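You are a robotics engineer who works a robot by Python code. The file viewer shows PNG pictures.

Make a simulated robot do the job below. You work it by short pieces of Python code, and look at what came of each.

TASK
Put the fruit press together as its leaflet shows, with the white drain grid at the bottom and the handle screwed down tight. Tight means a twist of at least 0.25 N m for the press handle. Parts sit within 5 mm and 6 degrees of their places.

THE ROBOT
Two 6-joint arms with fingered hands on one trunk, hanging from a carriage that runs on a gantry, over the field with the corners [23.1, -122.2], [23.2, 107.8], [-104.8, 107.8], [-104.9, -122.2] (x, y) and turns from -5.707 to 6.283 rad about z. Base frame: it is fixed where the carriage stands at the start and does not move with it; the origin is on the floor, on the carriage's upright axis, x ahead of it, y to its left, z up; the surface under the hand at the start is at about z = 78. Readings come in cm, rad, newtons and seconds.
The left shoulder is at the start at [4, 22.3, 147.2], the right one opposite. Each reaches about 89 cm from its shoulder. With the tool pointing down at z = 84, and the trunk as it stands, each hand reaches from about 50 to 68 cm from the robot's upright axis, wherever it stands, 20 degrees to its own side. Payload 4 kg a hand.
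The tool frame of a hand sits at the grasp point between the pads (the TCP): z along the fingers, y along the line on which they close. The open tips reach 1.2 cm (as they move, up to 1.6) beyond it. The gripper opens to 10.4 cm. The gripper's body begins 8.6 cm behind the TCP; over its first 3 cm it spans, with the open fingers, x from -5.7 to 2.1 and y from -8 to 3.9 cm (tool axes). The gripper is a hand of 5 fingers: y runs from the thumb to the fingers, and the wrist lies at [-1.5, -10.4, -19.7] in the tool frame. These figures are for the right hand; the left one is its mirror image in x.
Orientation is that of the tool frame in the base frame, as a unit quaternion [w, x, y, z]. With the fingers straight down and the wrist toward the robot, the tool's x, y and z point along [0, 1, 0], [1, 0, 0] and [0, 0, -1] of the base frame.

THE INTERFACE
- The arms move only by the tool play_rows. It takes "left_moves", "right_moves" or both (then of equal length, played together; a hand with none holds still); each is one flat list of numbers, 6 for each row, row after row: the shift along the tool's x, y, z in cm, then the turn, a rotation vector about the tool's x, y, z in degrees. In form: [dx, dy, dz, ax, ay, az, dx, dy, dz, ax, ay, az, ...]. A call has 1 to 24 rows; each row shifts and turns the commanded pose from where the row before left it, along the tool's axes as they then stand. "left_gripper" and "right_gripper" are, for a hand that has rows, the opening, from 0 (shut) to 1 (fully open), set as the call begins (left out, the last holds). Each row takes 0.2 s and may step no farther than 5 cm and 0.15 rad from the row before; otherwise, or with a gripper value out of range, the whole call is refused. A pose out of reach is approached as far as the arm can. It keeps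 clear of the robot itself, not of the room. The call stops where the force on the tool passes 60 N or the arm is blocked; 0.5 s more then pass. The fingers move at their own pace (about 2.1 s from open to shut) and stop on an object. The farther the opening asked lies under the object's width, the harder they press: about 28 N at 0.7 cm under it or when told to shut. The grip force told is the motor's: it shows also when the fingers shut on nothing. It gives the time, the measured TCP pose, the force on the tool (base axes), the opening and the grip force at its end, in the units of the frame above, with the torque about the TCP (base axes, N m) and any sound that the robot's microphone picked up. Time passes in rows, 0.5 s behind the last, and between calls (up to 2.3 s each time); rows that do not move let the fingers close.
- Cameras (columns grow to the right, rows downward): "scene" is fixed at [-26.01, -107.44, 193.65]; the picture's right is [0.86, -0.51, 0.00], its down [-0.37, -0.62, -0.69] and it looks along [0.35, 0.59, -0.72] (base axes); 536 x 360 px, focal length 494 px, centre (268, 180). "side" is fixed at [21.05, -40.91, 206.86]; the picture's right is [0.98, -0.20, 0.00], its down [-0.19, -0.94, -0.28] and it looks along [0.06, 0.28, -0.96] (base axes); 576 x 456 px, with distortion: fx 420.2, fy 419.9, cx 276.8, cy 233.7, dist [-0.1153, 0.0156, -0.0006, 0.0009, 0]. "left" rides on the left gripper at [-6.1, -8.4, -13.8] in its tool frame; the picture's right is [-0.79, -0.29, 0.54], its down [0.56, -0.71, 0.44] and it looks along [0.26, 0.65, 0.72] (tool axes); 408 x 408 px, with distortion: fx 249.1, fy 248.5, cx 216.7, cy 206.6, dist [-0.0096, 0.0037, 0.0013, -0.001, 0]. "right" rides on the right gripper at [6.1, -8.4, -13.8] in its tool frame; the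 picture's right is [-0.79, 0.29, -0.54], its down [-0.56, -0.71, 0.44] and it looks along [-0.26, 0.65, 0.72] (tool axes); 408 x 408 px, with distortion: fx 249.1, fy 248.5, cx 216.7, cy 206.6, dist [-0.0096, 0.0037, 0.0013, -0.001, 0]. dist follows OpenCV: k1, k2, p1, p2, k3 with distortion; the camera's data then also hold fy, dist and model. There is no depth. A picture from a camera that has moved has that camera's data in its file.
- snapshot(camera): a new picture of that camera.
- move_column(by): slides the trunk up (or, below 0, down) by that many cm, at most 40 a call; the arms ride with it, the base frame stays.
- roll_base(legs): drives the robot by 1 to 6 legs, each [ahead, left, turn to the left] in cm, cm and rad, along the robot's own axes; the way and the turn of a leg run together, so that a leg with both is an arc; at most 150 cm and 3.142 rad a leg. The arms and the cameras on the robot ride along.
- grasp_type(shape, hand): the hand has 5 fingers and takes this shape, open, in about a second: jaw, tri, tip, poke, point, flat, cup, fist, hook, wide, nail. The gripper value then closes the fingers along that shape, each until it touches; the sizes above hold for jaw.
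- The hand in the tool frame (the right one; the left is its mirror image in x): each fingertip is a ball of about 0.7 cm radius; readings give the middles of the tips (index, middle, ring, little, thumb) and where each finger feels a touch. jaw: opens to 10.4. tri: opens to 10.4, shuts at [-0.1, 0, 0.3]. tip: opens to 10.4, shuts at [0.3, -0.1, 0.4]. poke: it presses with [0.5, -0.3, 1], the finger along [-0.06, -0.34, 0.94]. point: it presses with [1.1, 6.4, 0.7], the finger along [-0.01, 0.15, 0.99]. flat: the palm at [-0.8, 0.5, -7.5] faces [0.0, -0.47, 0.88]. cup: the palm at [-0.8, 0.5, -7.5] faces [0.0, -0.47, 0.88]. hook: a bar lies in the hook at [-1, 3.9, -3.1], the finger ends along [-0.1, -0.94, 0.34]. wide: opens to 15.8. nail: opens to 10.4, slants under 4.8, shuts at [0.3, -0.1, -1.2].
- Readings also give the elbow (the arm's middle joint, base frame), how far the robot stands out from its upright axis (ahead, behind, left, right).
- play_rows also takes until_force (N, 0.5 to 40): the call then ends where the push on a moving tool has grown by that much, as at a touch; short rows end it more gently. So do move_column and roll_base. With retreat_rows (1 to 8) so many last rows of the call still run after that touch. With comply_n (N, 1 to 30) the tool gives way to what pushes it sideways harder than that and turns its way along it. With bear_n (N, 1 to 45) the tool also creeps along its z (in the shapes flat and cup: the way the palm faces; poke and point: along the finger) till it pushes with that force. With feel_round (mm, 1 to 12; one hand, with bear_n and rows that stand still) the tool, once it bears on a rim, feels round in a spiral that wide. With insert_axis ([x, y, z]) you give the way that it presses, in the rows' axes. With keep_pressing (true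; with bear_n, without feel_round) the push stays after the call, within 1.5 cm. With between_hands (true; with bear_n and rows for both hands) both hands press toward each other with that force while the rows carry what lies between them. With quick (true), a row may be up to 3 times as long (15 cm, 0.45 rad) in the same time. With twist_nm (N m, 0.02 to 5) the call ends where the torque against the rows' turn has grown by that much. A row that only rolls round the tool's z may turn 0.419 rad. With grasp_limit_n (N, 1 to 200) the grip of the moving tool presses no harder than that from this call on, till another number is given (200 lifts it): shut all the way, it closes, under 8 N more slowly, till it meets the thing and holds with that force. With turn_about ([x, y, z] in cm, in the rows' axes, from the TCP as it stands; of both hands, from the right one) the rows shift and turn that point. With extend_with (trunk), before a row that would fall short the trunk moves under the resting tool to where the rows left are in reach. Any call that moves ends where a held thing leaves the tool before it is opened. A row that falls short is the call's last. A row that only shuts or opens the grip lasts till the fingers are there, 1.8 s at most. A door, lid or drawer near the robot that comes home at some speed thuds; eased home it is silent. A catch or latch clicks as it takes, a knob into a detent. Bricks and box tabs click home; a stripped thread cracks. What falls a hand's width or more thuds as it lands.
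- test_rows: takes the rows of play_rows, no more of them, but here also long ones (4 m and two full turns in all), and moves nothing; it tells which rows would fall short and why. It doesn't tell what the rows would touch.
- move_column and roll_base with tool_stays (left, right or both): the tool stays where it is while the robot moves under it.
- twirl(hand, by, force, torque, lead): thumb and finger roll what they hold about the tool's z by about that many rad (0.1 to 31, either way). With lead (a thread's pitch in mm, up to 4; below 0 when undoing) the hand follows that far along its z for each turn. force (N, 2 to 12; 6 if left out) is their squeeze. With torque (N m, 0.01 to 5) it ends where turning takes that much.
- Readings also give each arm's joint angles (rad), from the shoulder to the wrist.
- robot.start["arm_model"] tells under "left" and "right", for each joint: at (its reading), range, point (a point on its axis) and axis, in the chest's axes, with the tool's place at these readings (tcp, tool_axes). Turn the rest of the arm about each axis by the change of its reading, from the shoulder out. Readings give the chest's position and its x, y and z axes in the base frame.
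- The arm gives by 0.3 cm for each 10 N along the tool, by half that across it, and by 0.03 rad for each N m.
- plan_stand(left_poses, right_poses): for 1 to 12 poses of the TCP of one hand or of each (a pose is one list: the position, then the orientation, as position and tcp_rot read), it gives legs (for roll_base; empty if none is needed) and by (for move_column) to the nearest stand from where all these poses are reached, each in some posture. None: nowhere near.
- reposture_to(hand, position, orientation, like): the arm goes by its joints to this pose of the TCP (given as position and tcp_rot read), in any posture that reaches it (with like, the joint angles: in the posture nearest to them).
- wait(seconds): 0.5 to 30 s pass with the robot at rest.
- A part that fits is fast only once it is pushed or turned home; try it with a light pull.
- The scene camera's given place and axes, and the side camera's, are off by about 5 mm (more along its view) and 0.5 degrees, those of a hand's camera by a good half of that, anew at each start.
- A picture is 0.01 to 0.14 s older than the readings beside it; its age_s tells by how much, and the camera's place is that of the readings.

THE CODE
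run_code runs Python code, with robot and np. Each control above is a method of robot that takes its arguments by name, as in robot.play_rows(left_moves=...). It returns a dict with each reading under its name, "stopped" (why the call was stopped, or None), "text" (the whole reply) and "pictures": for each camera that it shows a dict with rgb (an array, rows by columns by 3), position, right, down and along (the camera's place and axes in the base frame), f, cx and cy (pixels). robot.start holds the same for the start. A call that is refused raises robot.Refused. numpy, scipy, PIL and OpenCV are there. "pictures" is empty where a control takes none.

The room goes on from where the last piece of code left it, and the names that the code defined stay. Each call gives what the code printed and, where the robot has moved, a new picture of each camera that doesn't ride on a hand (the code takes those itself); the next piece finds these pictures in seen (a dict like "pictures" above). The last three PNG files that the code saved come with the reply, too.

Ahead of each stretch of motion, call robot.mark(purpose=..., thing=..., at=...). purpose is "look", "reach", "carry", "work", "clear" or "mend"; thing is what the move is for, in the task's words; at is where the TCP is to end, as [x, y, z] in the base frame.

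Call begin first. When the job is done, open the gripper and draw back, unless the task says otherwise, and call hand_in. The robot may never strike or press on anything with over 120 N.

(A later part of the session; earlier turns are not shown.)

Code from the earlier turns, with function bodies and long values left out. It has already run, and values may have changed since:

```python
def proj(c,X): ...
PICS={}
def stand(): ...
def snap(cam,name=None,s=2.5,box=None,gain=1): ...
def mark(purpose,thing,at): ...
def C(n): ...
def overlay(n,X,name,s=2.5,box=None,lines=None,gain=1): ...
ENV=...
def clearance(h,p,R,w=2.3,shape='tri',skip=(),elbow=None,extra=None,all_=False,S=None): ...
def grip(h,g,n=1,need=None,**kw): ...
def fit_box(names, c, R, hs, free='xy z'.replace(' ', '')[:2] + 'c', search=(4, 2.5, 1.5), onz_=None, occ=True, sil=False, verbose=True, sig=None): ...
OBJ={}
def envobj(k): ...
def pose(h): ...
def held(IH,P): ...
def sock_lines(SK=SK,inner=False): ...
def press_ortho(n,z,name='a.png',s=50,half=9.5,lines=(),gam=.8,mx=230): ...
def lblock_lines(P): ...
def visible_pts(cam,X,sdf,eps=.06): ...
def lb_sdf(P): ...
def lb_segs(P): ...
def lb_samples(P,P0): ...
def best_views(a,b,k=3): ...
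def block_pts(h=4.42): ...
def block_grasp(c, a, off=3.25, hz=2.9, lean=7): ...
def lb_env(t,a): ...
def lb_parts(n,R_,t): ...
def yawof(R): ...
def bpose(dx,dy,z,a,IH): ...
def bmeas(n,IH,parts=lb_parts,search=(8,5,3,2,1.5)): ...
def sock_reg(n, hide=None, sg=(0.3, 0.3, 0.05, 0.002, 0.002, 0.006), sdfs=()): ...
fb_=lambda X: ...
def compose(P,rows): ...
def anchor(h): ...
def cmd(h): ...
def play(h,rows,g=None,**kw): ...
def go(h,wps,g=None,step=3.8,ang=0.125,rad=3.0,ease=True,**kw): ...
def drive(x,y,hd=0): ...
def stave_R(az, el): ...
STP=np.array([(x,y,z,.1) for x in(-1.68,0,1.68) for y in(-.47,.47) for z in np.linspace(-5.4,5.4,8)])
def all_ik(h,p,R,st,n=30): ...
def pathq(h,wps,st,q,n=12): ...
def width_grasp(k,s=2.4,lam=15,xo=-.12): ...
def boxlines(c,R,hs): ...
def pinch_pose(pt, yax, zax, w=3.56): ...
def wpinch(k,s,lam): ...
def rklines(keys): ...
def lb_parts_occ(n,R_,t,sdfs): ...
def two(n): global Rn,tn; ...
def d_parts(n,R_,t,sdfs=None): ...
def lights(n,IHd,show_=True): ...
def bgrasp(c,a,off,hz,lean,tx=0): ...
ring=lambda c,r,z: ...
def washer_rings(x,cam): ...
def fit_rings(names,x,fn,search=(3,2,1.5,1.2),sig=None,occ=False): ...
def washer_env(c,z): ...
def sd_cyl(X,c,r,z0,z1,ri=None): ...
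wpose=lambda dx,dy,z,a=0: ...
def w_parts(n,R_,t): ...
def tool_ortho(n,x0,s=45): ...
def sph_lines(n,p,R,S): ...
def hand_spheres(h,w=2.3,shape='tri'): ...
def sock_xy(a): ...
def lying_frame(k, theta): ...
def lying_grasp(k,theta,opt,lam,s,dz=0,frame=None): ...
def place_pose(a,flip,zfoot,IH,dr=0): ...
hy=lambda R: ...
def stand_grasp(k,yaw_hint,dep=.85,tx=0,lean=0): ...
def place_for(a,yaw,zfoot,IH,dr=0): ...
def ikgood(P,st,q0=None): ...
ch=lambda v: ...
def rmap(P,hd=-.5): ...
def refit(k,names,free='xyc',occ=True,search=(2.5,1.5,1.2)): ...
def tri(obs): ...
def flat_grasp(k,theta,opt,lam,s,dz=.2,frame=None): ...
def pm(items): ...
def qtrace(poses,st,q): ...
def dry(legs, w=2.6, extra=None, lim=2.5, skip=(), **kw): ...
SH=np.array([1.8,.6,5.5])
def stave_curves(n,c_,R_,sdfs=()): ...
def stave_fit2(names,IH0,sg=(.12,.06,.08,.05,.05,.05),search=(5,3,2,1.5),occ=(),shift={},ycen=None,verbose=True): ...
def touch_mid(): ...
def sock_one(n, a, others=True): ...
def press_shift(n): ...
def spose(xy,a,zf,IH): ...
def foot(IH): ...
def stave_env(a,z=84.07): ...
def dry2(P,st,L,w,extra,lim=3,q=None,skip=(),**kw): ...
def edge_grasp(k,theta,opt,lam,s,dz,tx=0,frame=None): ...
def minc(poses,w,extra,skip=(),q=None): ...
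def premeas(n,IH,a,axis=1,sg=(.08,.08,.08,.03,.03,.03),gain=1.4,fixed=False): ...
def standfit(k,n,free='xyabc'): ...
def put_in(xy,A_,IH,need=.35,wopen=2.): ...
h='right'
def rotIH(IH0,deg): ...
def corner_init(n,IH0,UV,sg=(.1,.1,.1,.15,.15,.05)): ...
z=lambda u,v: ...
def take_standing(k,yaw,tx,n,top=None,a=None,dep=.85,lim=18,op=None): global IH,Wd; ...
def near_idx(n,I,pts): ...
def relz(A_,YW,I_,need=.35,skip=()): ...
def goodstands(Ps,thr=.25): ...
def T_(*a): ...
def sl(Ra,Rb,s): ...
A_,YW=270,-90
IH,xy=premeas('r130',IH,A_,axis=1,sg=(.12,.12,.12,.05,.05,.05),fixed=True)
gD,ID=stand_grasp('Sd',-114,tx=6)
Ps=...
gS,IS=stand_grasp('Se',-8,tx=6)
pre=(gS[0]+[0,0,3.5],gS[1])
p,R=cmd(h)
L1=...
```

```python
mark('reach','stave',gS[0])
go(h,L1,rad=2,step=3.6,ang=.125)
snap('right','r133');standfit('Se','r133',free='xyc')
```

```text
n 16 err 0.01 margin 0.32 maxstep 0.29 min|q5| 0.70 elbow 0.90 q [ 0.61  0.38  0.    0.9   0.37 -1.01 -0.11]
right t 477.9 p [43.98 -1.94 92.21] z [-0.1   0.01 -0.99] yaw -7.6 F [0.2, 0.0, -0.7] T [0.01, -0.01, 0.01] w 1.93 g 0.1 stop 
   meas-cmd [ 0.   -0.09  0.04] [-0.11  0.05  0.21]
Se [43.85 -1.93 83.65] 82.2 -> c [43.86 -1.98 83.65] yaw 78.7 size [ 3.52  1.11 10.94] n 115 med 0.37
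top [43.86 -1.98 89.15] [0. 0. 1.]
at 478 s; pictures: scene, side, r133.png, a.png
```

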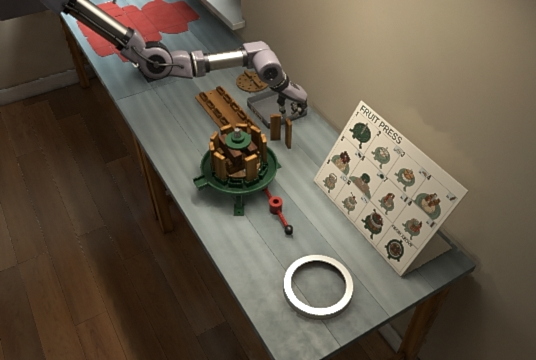

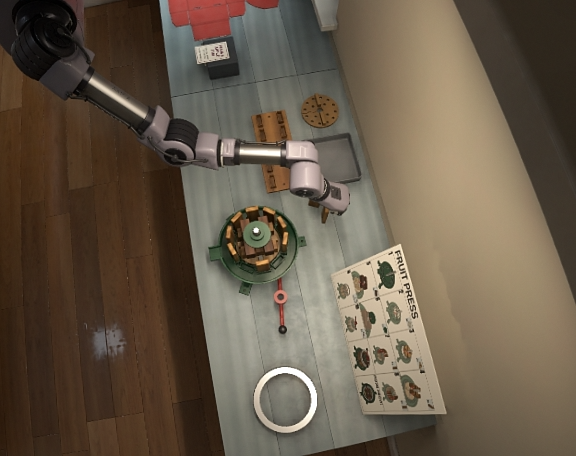

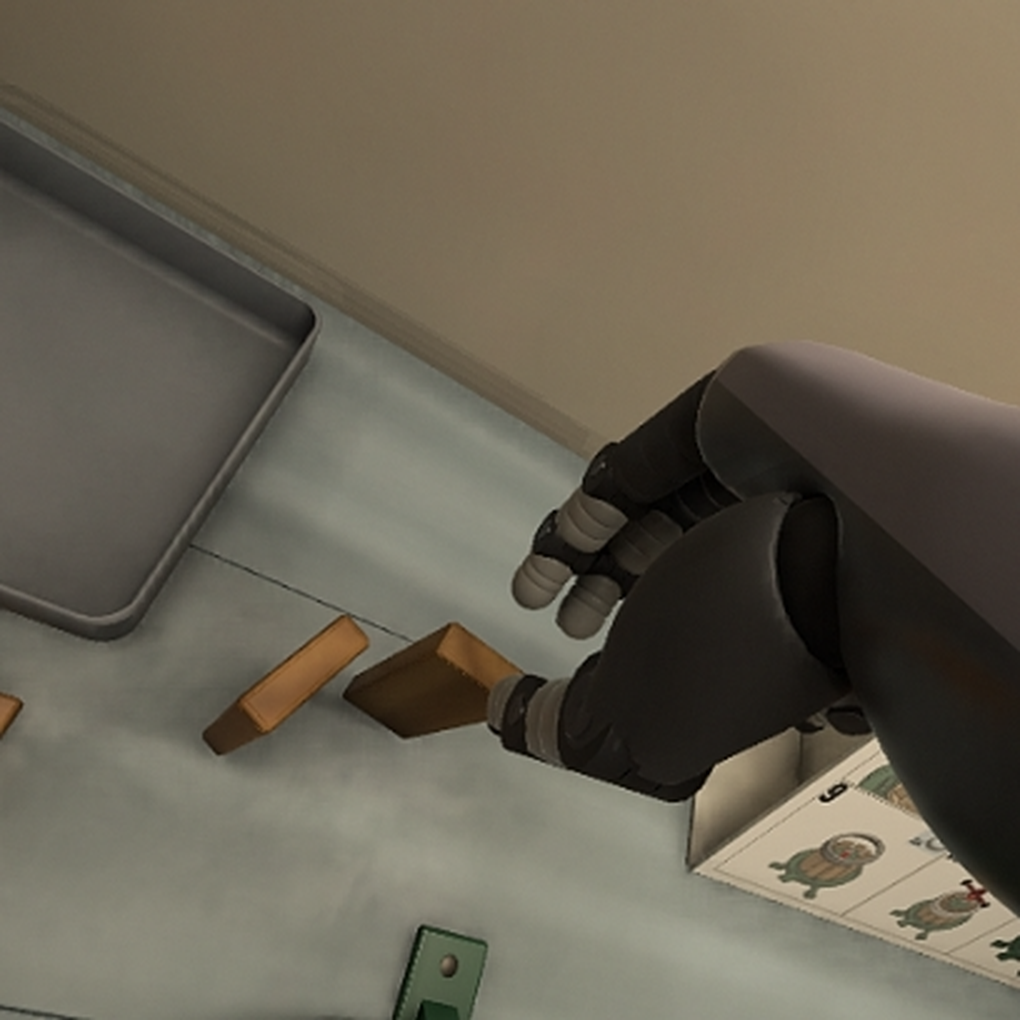

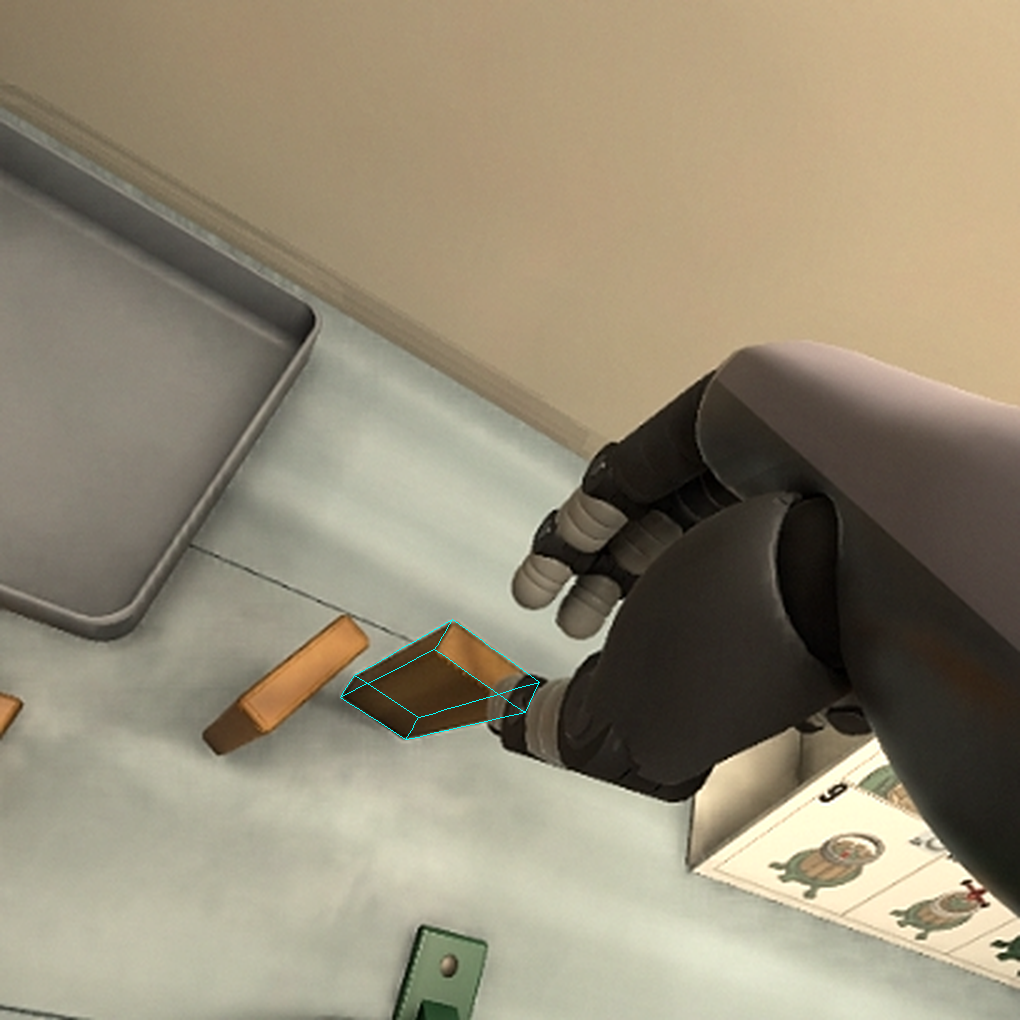

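```python
take_standing('Se',-11,6,'r134',top=(43.86,-1.98,89.08),a=79,op=.26,dep=.75)
```

```text
n 5 err 0.01 margin 0.70 maxstep 0.05 min|q5| 0.88 elbow 0.73 q [ 0.65  0.35  0.    0.73  0.33 -0.88 -0.09]
right t 479.3 p [43.95 -2.03 88.65] z [-0.11  0.02 -0.99] yaw -10.7 F [0.5, -0.4, -0.2] T [0.01, 0.03, -0.02] w 2.57 g 0.0 stop 
   meas-cmd [-0.05 -0.12 -0.04] [-0.01  0.15  0.33]
[[0.72, -2.15, 4.43], [-1.01, -2.13, 4.45], [-0.01, 2.06, 5.05]]
right t 481.0 p [43.95 -2.01 88.66] z [-0.1   0.02 -0.99] yaw -10.7 F [-0.1, 0.4, 0.8] T [0.0, -0.01, 0.01] w 0.74 g 18.2 stop 
    right_touch: [[0.71, 0.69, 0.41], [-1.02, 0.63, 0.42], -, -, [-0.08, -0.54, 0.22]]
   meas-cmd [-0.04 -0.07 -0.03] [-0.01  0.08  0.22]
[[0.56, -1.15, 4.53], [-0.99, -1.03, 4.54], [-0.07, 1.04, 4.97]]
in hand dx [-0.09  0.08  0.01] deg [ 4.57 -0.54  0.65] | axis [ 0.08 -0.01  1.  ] foot [43.1  -2.03 78.1 ] +- [0.03 0.03 0.07] yaw 78.4 n 147
at 481 s; pictures: scene, side, r134.png, a.png
```

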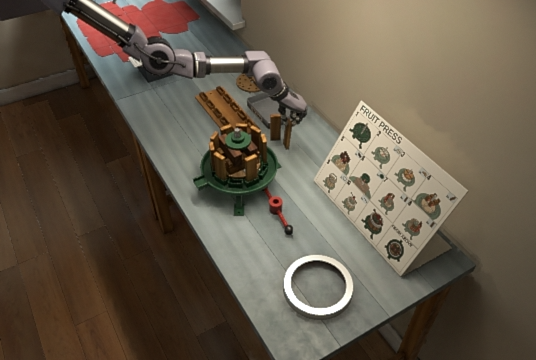

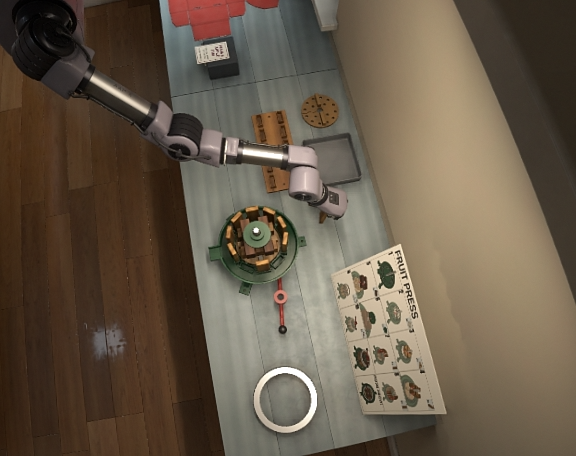

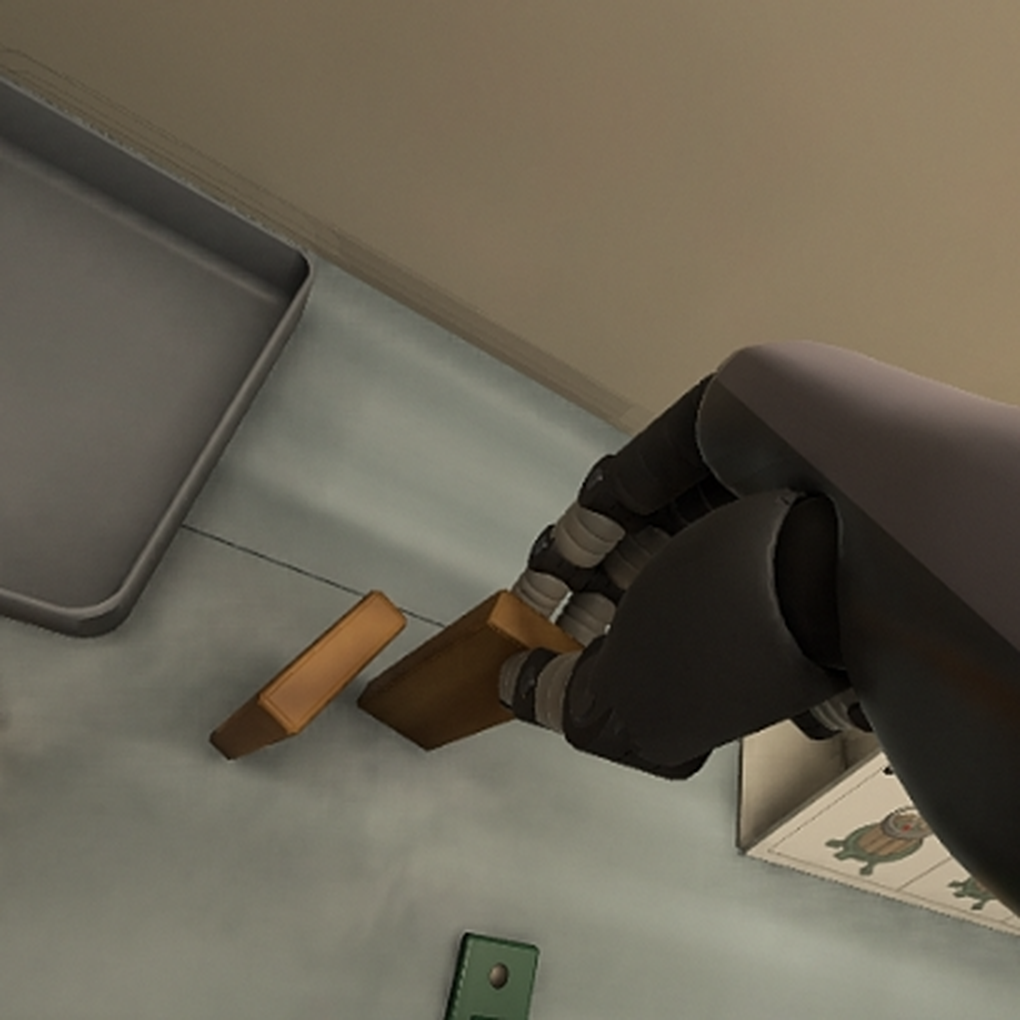

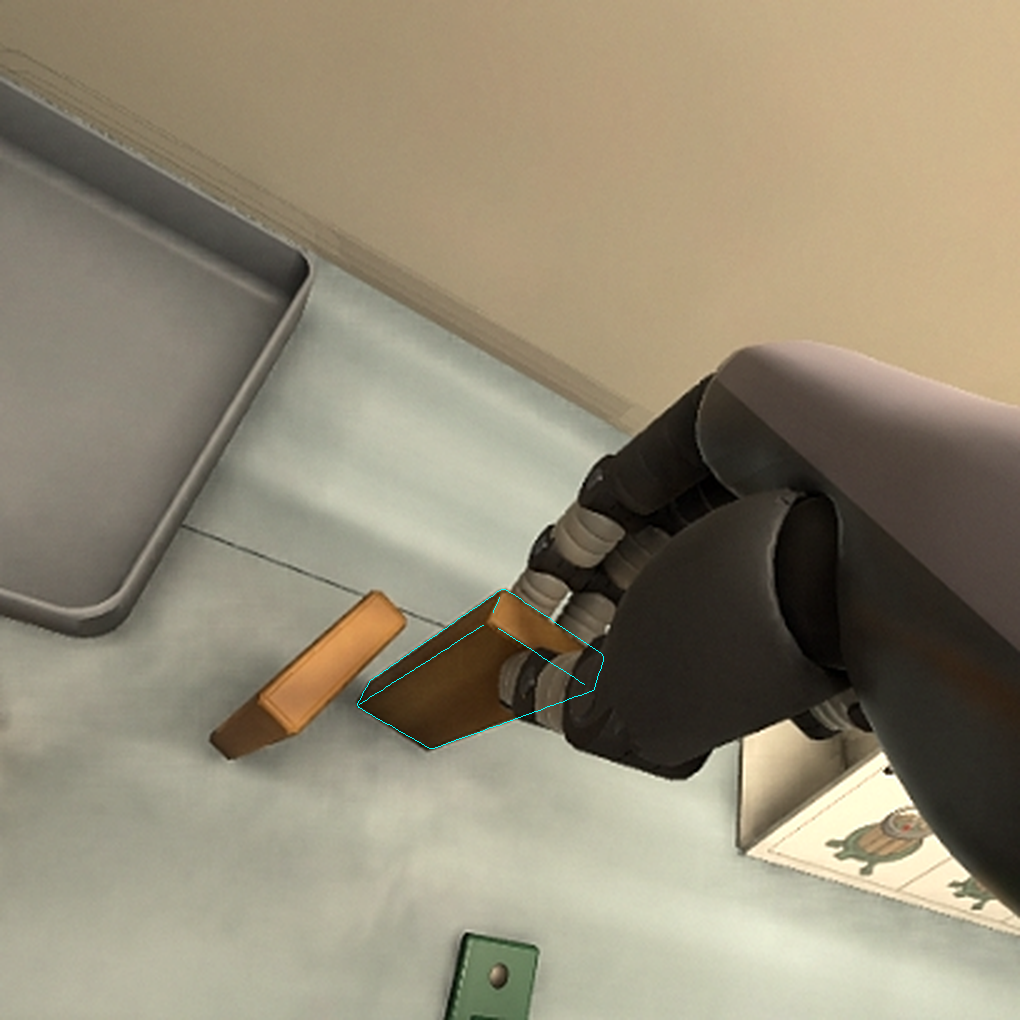

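```python
A_,YW=306,-54
p,R=cmd(h);ex=held(IH,STP)
P1=place_for(A_,YW,89,IH,dr=3.5);P2=place_for(A_,YW,87.3,IH,dr=.2)
print(P1[0],P2[0],hy(P2[1]),relz(A_,YW,IH)[0])
L1=[(p+[0,-.2,3],R),(np.array([40,-7,98.5]),sl(R,P1[1],.3)),(np.array([33.5,-16,100.3]),sl(R,P1[1],.85)),P1,P2]
dry([L1],w=.6,extra=ex,lim=3,step=1.5)
```

```text
[ 28.34 -17.43  99.59] [ 26.4  -14.76  97.89] -53.05551735778198 85.7999999999999
23 rows clear {'table': (0.73, 'sph73', 'row0'), 'Sd': (2.02, 'sph81', 'row0'), 'rim': (2.66, 'sph73', 'row20'), 'sockets': (1.0, 'sph41', 'row22'), 's342': (1.23, 'sph81', 'row22'), 's270': (1.23, 'sph49', 'row22'), 'plateA': (1.05, 'sph65', 'row22'), 'LS': (1.28, 'sph83', 'row22'), 'DE': (1.01, 'sph67', 'row22'), 'rib': (2.72, 'sph49', 'row22'), 'washer': (2.85, 'sph20', 'row22')}
   e 0.00 margin 0.74 q1 0.36..0.84 q3 0.78..1.60 q5 -1.20..-0.91 dj 0.08
at 481 s; pictures: none, as the robot has not moved
```

```python
mark('carry','stave',place_for(A_,YW,85.6,IH)[0])
go(h,L1,rad=2,step=3.,ang=.1)
IHb=IH
IH,xy=premeas('r135',IH,A_,axis=1,fixed=True)
tp,tR=PICS['r135']['tp'],PICS['r135']['tR'];c_=tp+tR@IH[1];R_=tR@IH[0]
u=proj(C('SCr135'),(c_-[0,0,3])[None])[0];bx=(int(u[0])-35,int(u[1])-30,int(u[0])+35,int(u[1])+30)
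overlay('SCr135',None,'b.png',13,bx,boxlines(c_,R_,SH)+sock_lines(),1.5)
overlay('r135',None,'a.png',7,(110,220,250,340),boxlines(c_,R_,SH)+sock_lines(),2.4)
```

```text
n 13 err 0.01 margin 0.77 maxstep 0.14 min|q5| 0.94 elbow 0.81 q [-0.06  0.84  0.    1.6   0.31 -1.19  1.07]
right t 484.3 p [ 26.45 -14.72  97.9 ] z [-0.01  0.02 -1.  ] yaw -53.3 F [-0.3, 0.1, -0.7] T [0.02, -0.03, 0.0] w 0.67 g 17.9 stop 
    right_touch: [[0.69, 0.57, 0.46], [-0.97, 0.52, 0.46], -, -, [0.03, -0.65, 0.27]]
   meas-cmd [0.06 0.05 0.  ] [-0.13 -0.13 -0.2 ]
in hand dx [ 0.02 -0.06 -0.01] deg [0.47 0.13 1.66] | axis [ 0.   -0.01  1.  ] foot [ 26.37 -14.66  87.32] +- [0.02 0.04 0.06] yaw 34.1 n 273
shift [ 0.22 -0.1  -0.  ] deg [ 0.    0.   -0.18] n 70
socket [ 26.46 -14.76] [ 0.22 -0.1  -0.  ] foot-socket radial, tangential [-0.14 -0.01]
at 484 s; pictures: scene, side, r135.png, b.png, a.png
```

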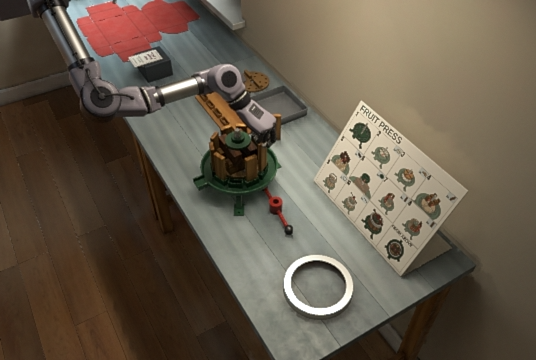

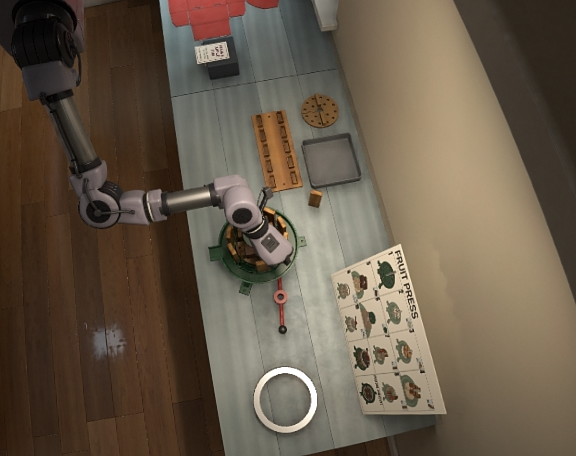

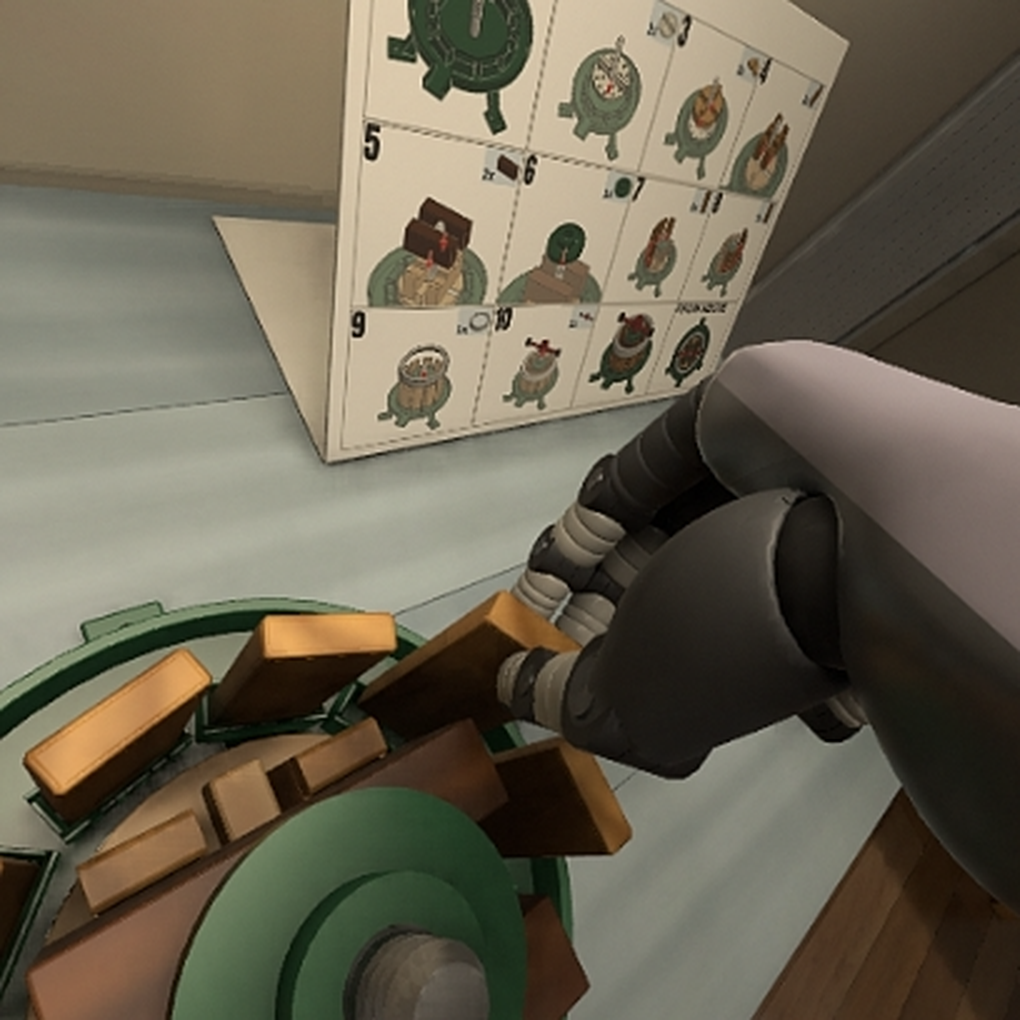

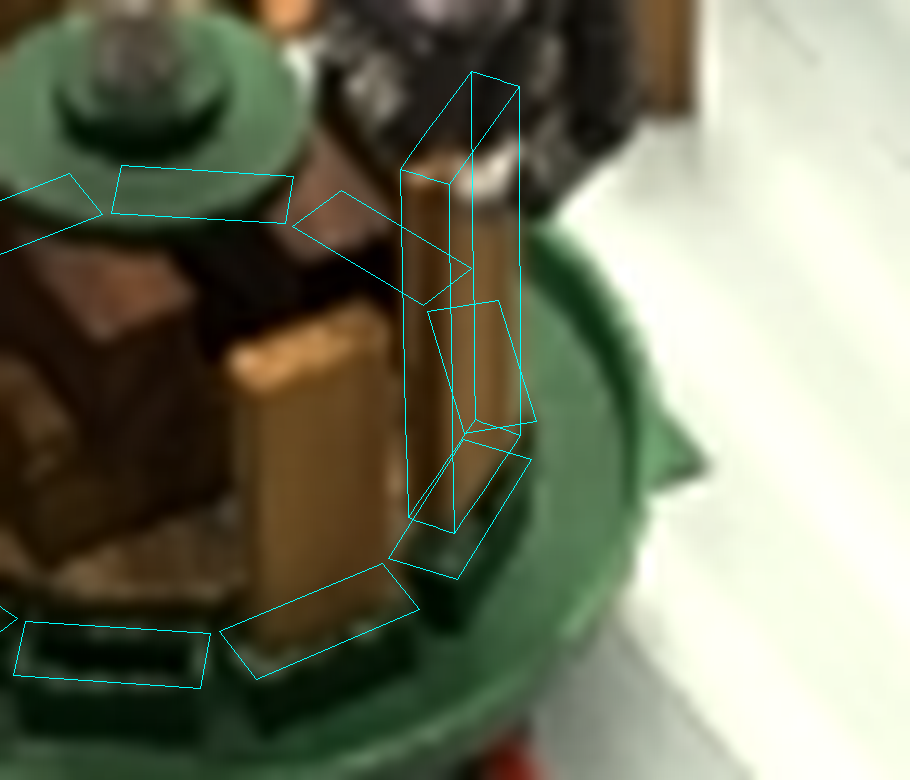

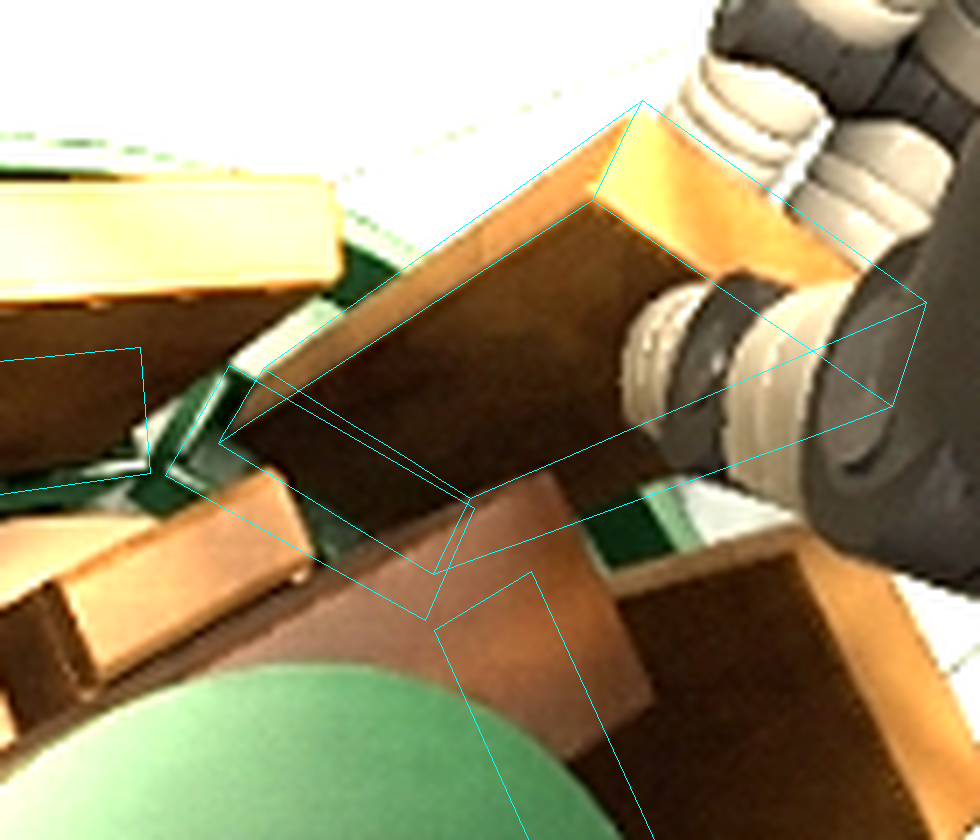

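```python
ft,r=put_in(xy*.5+sock_xy(A_)*.5,A_,IH,need=.2)
snap('right','r136')
```

```text
release at foot z 85.7 clearance 0.23 {'DE': (0.23, 20)}
n 5 err 0.00 margin 0.84 maxstep 0.02 min|q5| 1.13 elbow 1.56 q [-0.06  0.81  0.    1.56  0.28 -1.13  1.03]
right t 485.9 p [ 26.47 -14.59  96.19] z [-0.    0.02 -1.  ] yaw -51.3 F [-1.0, 0.8, -1.3] T [-0.02, 0.02, -0.02] w 0.67 g 17.7 stop 
    right_touch: [[0.73, 0.58, 0.4], [-0.98, 0.54, 0.44], -, -, [0.0, -0.55, 0.32]]
   meas-cmd [ 0.05  0.12 -0.09] [-0.11 -0.08  0.13]
foot [ 26.41 -14.62  85.61] err [0.06 0.1 ] yaw 36.1 [-0.  0.  1.]
at 486 s; pictures: scene, side, r136.png
```

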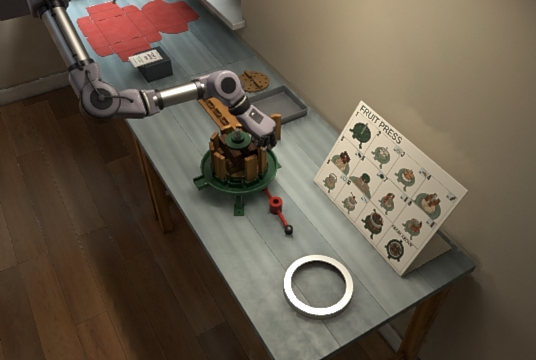

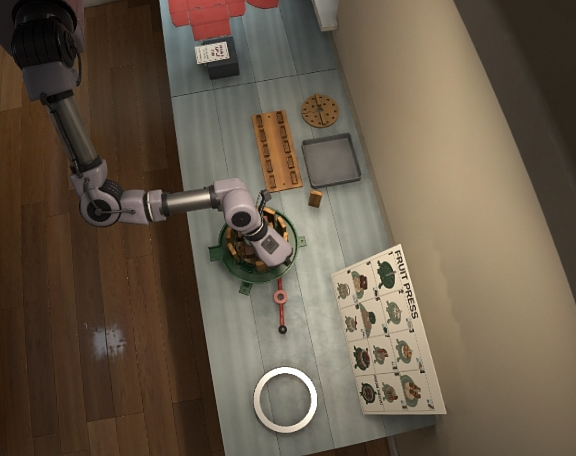

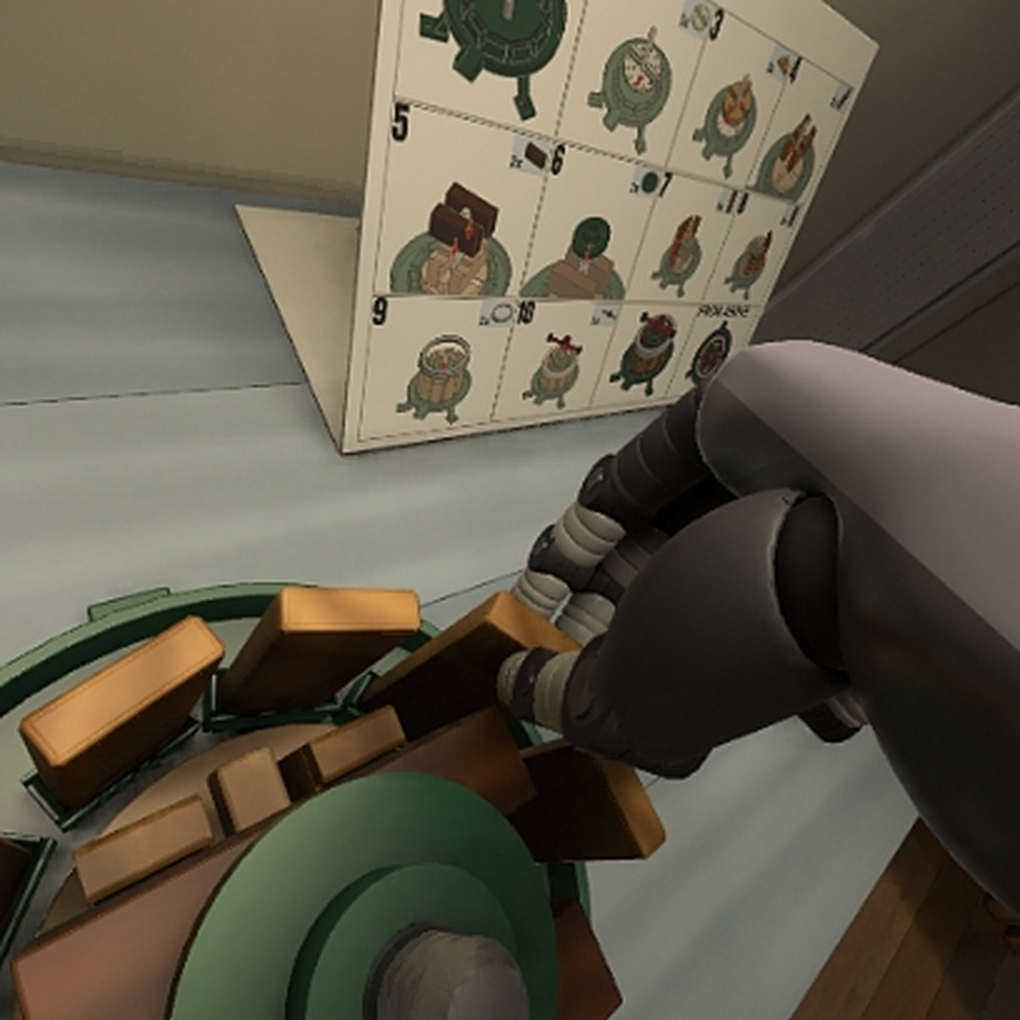

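```python
p,R=pose(h)
mark('clear','stave',p+[0,0,4])
grip(h,.185,1)
snap('right','r137')
ENV['s306']=stave_env(306)
c,R_,hs=OBJ['Sd'];f=fit_box(['r133','r134'],c,R_,hs-.03,free='xyc',search=(4,2.5,1.5),occ=False,sig=[.3,.3,.08]);OBJ['Sd']=(f[0],f[1],hs);envobj('Sd')
gD,ID=stand_grasp('Sd',-114,tx=0,dep=.75);pre=(gD[0]+[0,0,3.5],gD[1])
p,R=cmd(h);st=stand();SP=(-4,57);off=np.r_[SP[0]-st[0],SP[1]-st[1],0]
mid=(pre[0]-off+[0,0,10.5],pre[1]);print(mid[0])
L1=[(p+[.2,-.2,3.5],R),(p+[1.5,1,6],sl(R,pre[1],.3)),mid]
dry([L1,('drive',*SP),[pre,gD]],w=2.,lim=3)
ex=held(ID,STP);P1=place_for(234,-126,89,ID,dr=3.5);P2=place_for(234,-126,87.3,ID,dr=.2)
for S2 in [(-24,55),(-22,57),(-26,54)]:
    off2=np.r_[S2[0]-SP[0],S2[1]-SP[1],0];up=(gD[0]+[0,3.5,11.5],gD[1]);print(S2,up[0]+off2)
    dry2((up[0]+off2,up[1]),S2,[(np.array([11,1,100.]),gD[1]),(np.array([8,-9,100.]),sl(gD[1],P1[1],.5)),(np.array([10,-16,100.]),P1[1]),P1,P2,place_for(234,-126,85.6,ID)],.6,ex,lim=2)
```

```text
right t 487.4 p [ 26.45 -14.6   96.2 ] z [-0.    0.02 -1.  ] yaw -51.3 F [0.0, 0.2, 0.7] T [-0.02, -0.04, -0.01] w 1.92 g 0.0 stop 
   meas-cmd [ 0.02  0.07 -0.05] [-0.09 -0.05  0.07]
c [41.78  3.02 83.65] yaw -25.9 size [ 3.54  1.1  10.94] n 221 med 0.13
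[ 28.22  -7.07 102.78]
12 rows clear {'DE': (2.11, 'sph20', 'row0'), 'washer': (2.5, 'sph20', 'row0'), 's306': (2.11, 'sph20', 'row0')}
   e 0.00 margin 0.01 q1 0.40..0.85 q3 1.38..1.64 q5 -2.00..-1.17 dj 0.12
drive {} -> [ 41.8   2.9 102.8]
6 rows clear {'Sd': (0.22, 'sph20', 'row5')}
   e 0.00 margin 0.05 q1 0.31..0.39 q3 0.99..1.35 q5 -1.96..-1.62 dj 0.10
(-24, 55) [ 21.83   4.41 100.28]
12 rows clear {'s126': (1.94, 'sph73', 'row1'), 'sockets': (-0.7, 'sph49', 'row11'), 'plateB': (0.65, 'sph65', 'row11'), 'LS': (1.11, 'sph50', 'row11'), 'DW': (0.32, 'sph20', 'row11'), 's198': (1.15, 'sph49', 'row11'), 's270': (1.15, 'sph81', 'row11'), 'tray': (1.45, 'sph41', 'row11'), 'leg240': (1.98, 'sph73', 'row11')}
   e 1.84 margin 0.00 q1 0.34..0.87 q3 0.84..1.77 q5 -2.01..-1.62 dj 0.25
(-22, 57) [ 23.83   6.41 100.28]
13 rows clear {'sockets': (-0.7, 'sph49', 'row12'), 'plateB': (0.65, 'sph65', 'row12'), 'LS': (1.11, 'sph50', 'row12'), 'DW': (0.32, 'sph20', 'row12'), 's198': (1.15, 'sph49', 'row12'), 's270': (1.15, 'sph81', 'row12'), 'tray': (1.45, 'sph41', 'row12'), 'leg240': (1.98, 'sph73', 'row12')}
   e 1.44 margin 0.00 q1 0.34..0.98 q3 0.86..1.82 q5 -2.01..-1.60 dj 0.25
(-26, 54) [ 19.83   3.41 100.28]
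12 rows clear {'s90': (1.62, 'sph73', 'row0'), 'sockets': (-0.7, 'sph49', 'row11'), 'plateB': (0.65, 'sph65', 'row11'), 'LS': (1.11, 'sph50', 'row11'), 'DW': (0.32, 'sph20', 'row11'), 's198': (1.15, 'sph49', 'row11'), 's270': (1.15, 'sph81', 'row11'), 'tray': (1.45, 'sph41', 'row11'), 'leg240': (1.98, 'sph73', 'row11')}
   e 1.76 margin 0.00 q1 0.33..0.79 q3 0.75..1.70 q5 -2.01..-1.59 dj 0.24
at 487 s; pictures: scene, side, r137.png
```

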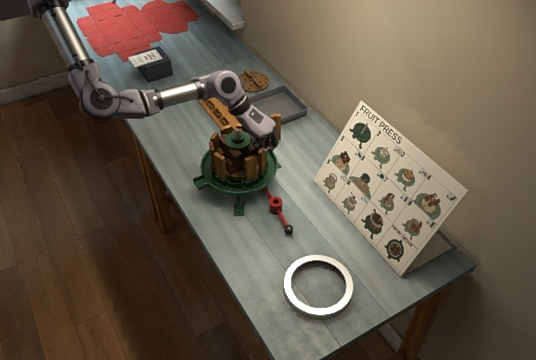

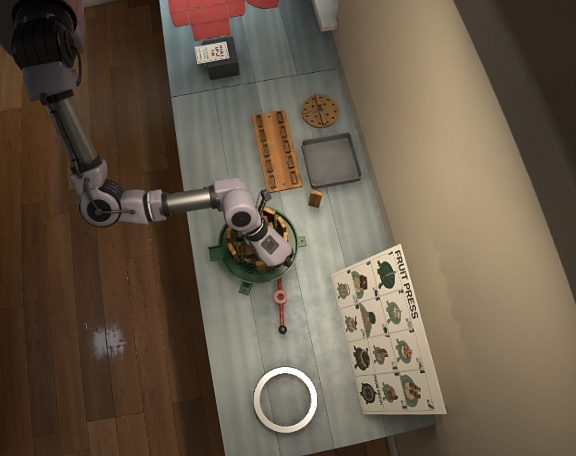

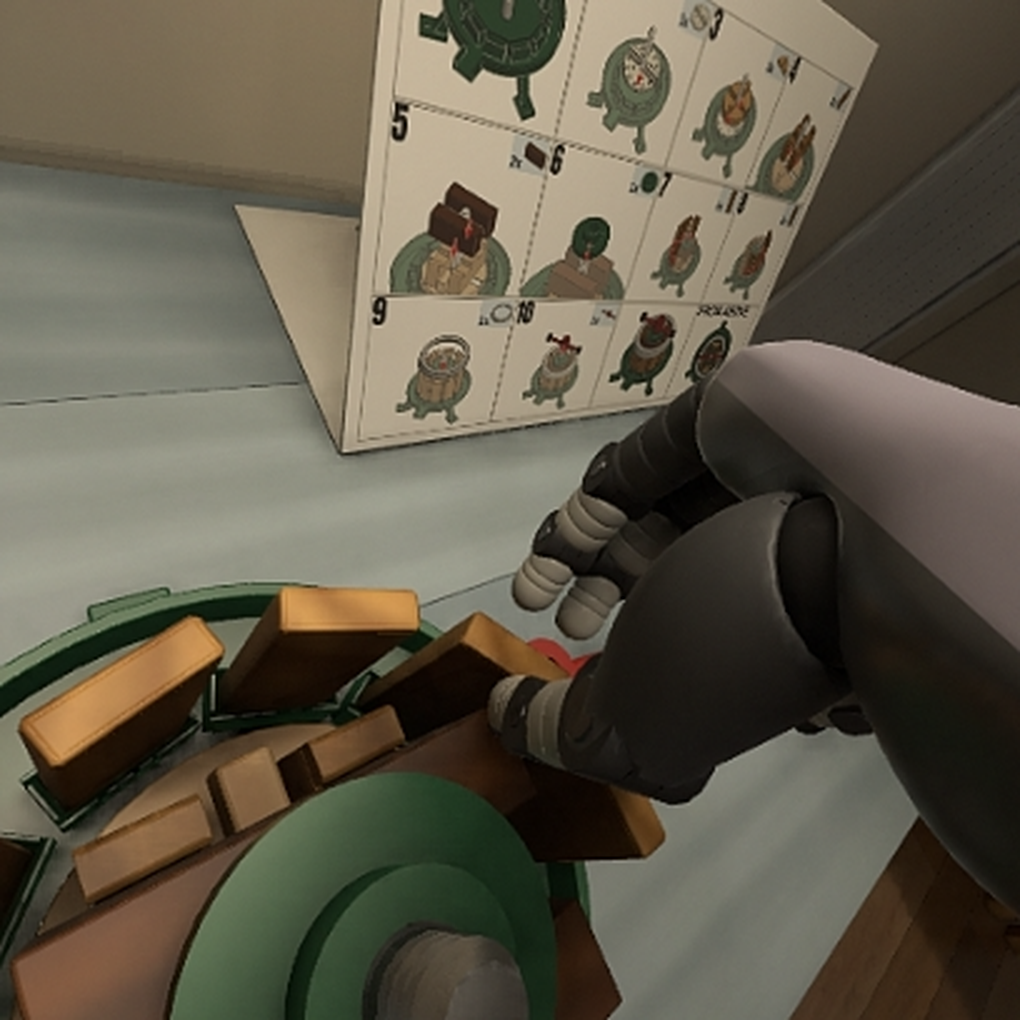

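```python
gD,ID=stand_grasp('Sd',64,tx=-8,dep=.8);pre=(gD[0]+[0,0,3.5],gD[1])
print(relz(234,54,ID,need=.2)[0])
p,R=cmd(h);st=stand();ex=held(ID,STP);P1=place_for(234,54,89,ID,dr=3.5);P2=place_for(234,54,87.3,ID,dr=.2)
for SP,S2 in [((-10,36),(-30,26)),((-12,38),(-31,29)),((-8,33),(-28,23))]:
    print('=====',SP,S2)
    off=np.r_[SP[0]-st[0],SP[1]-st[1],0]
    mid=(pre[0]-off+[0,-1,6],pre[1]);print(mid[0])
    L1=[(p+[.2,-.2,3.5],R),(p+[5,6,5],sl(R,pre[1],.3)),mid]
    dry([L1,('drive',*SP),[pre,gD]],w=2.,lim=3)
    up=(np.array([38,-14,100.]),sl(gD[1],P1[1],.5))
    q=dry2(gD,SP,[(gD[0]+[0,0,3],gD[1]),(gD[0]+[0,-3,9],gD[1]),up],.6,ex,lim=2)
    off2=np.r_[S2[0]-SP[0],S2[1]-SP[1],0];print(up[0]+off2)
    dry2((up[0]+off2,up[1]),S2,[(P1[0]+[1,-2,.5],P1[1]),P1,P2,place_for(234,54,85.6,ID)],.6,ex,lim=1,q=q)
```

```text
85.49999999999991
===== (-10, 36) (-30, 26)
[34.09 13.11 98.24]
19 rows clear {'DE': (2.19, 'sph20', 'row0'), 'washer': (2.56, 'sph20', 'row0'), 's306': (2.19, 'sph20', 'row0')}
   e 0.00 margin 0.52 q1 0.53..0.91 q3 1.55..1.73 q5 -1.49..-0.95 dj 0.15
drive {} -> [41.7  2.1 98.2]
5 rows clear {'Sd': (0.22, 'sph20', 'row3')}
   e 0.00 margin 0.54 q1 0.41..0.51 q3 1.28..1.52 q5 -1.47..-1.38 dj 0.08
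8 rows clear {'Sd': (-0.27, 'sph70', 'row0')}
   e 0.00 margin 0.53 q1 0.42..0.86 q3 1.29..1.47 q5 -1.48..-1.41 dj 0.09
[ 18. -24. 100.]
5 rows clear {'sockets': (-0.7, 'sph49', 'row4'), 'plateB': (0.65, 'sph65', 'row4'), 'DW': (0.52, 'sph0', 'row4')}
   e 0.00 margin 0.66 q1 0.75..0.93 q3 1.42..1.68 q5 -1.35..-1.18 dj 0.19
===== (-12, 38) (-31, 29)
[36.09 11.11 98.24]
19 rows clear {'DE': (2.19, 'sph20', 'row0'), 'washer': (2.56, 'sph20', 'row0'), 's306': (2.19, 'sph20', 'row0')}
   e 0.00 margin 0.50 q1 0.53..0.91 q3 1.41..1.70 q5 -1.51..-0.95 dj 0.15
drive {} -> [41.7  2.1 98.2]
5 rows clear {'Sd': (0.22, 'sph20', 'row3')}
   e 0.00 margin 0.52 q1 0.42..0.51 q3 1.11..1.38 q5 -1.49..-1.39 dj 0.09
8 rows clear {'Sd': (-0.27, 'sph70', 'row0')}
   e 0.00 margin 0.49 q1 0.42..0.80 q3 1.08..1.32 q5 -1.52..-1.42 dj 0.09
[ 19. -23. 100.]
5 rows clear {'sockets': (-0.7, 'sph49', 'row4'), 'plateB': (0.65, 'sph65', 'row4'), 'DW': (0.52, 'sph0', 'row4')}
   e 0.01 margin 0.57 q1 0.76..0.92 q3 1.25..1.55 q5 -1.43..-1.24 dj 0.23
===== (-8, 33) (-28, 23)
[32.09 16.11 98.24]
19 rows clear {'DE': (2.19, 'sph20', 'row0'), 'washer': (2.56, 'sph20', 'row0'), 's306': (2.19, 'sph20', 'row0')}
   e 0.00 margin 0.53 q1 0.50..0.91 q3 1.61..1.79 q5 -1.47..-0.94 dj 0.14
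drive {} -> [41.7  2.1 98.2]
5 rows clear {'Sd': (0.22, 'sph20', 'row3')}
   e 0.00 margin 0.55 q1 0.38..0.48 q3 1.43..1.66 q5 -1.46..-1.37 dj 0.08
8 rows clear {'Sd': (-0.27, 'sph70', 'row0')}
   e 0.00 margin 0.55 q1 0.38..0.91 q3 1.49..1.63 q5 -1.46..-1.33 dj 0.11
[ 18. -24. 100.]
5 rows clear {'sockets': (-0.7, 'sph49', 'row4'), 'plateB': (0.65, 'sph65', 'row4'), 'DW': (0.52, 'sph0', 'row4')}
   e 0.01 margin 0.69 q1 0.75..0.98 q3 1.60..1.82 q5 -1.24..-1.09 dj 0.17
at 487 s; pictures: none, as the robot has not moved
```

```python
SP=(-9,35);off=np.r_[SP[0]-st[0],SP[1]-st[1],0]
mid=(pre[0]-off+[0,-1,5],pre[1])
L1=[(p+[.2,-.2,3.5],R),(p+[5,6,5],sl(R,pre[1],.3)),mid]
dry([L1,('drive',*SP),[pre]],w=2.,lim=2.5)
mark('reach','stave',gD[0])
go(h,L1,rad=2)
drive(*SP)
go(h,[pre],g=.26,rad=1)
snap('right','r138');standfit('Sd','r138',free='xyc')
```

```text
19 rows clear {'DE': (2.19, 'sph20', 'row0'), 's306': (2.19, 'sph20', 'row0')}
   e 0.00 margin 0.54 q1 0.52..0.91 q3 1.59..1.74 q5 -1.47..-0.94 dj 0.15
drive {} -> [41.7  2.1 97.2]
2 rows clear {'Sd': (1.92, 'sph20', 'row1')}
   e 0.00 margin 0.56 q1 0.44..0.48 q3 1.47..1.53 q5 -1.44..-1.42 dj 0.07
n 19 err 0.00 margin 0.54 maxstep 0.15 min|q5| 0.94 elbow 1.59 q [ 0.27  0.52  0.    1.59  1.21 -1.47 -1.04]
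right t 491.7 p [32.92 13.96 97.41] z [ 0.06  0.13 -0.99] yaw 64.1 F [0.6, 0.9, 0.3] T [0.01, 0.0, -0.01] w 1.92 g 0.0 stop 
   meas-cmd [-0.17 -0.15  0.17] [0.08 0.03 0.01]
stand (-8.97, 35.14, 141.21, 0.07448447140744036) None
n 2 err 0.00 margin 0.57 maxstep 0.07 min|q5| 1.41 elbow 1.46 q [ 0.26  0.44  0.    1.46  1.15 -1.41 -1.16]
right t 494.5 p [41.91  2.95 92.28] z [ 0.06  0.13 -0.99] yaw 64.2 F [0.5, 0.3, 0.1] T [-0.02, -0.03, 0.0] w 2.7 g 0.0 stop 
   meas-cmd [ 0.21 -0.15  0.04] [0.15 0.12 0.06]
Sd [41.78  3.02 83.65] -25.9 -> c [41.88  3.   83.65] yaw -25.3 size [ 3.52  1.11 10.94] n 103 med 0.14
top [41.88  3.   89.15] [0. 0. 1.]
at 495 s; pictures: scene, side, r138.png, a.png
```

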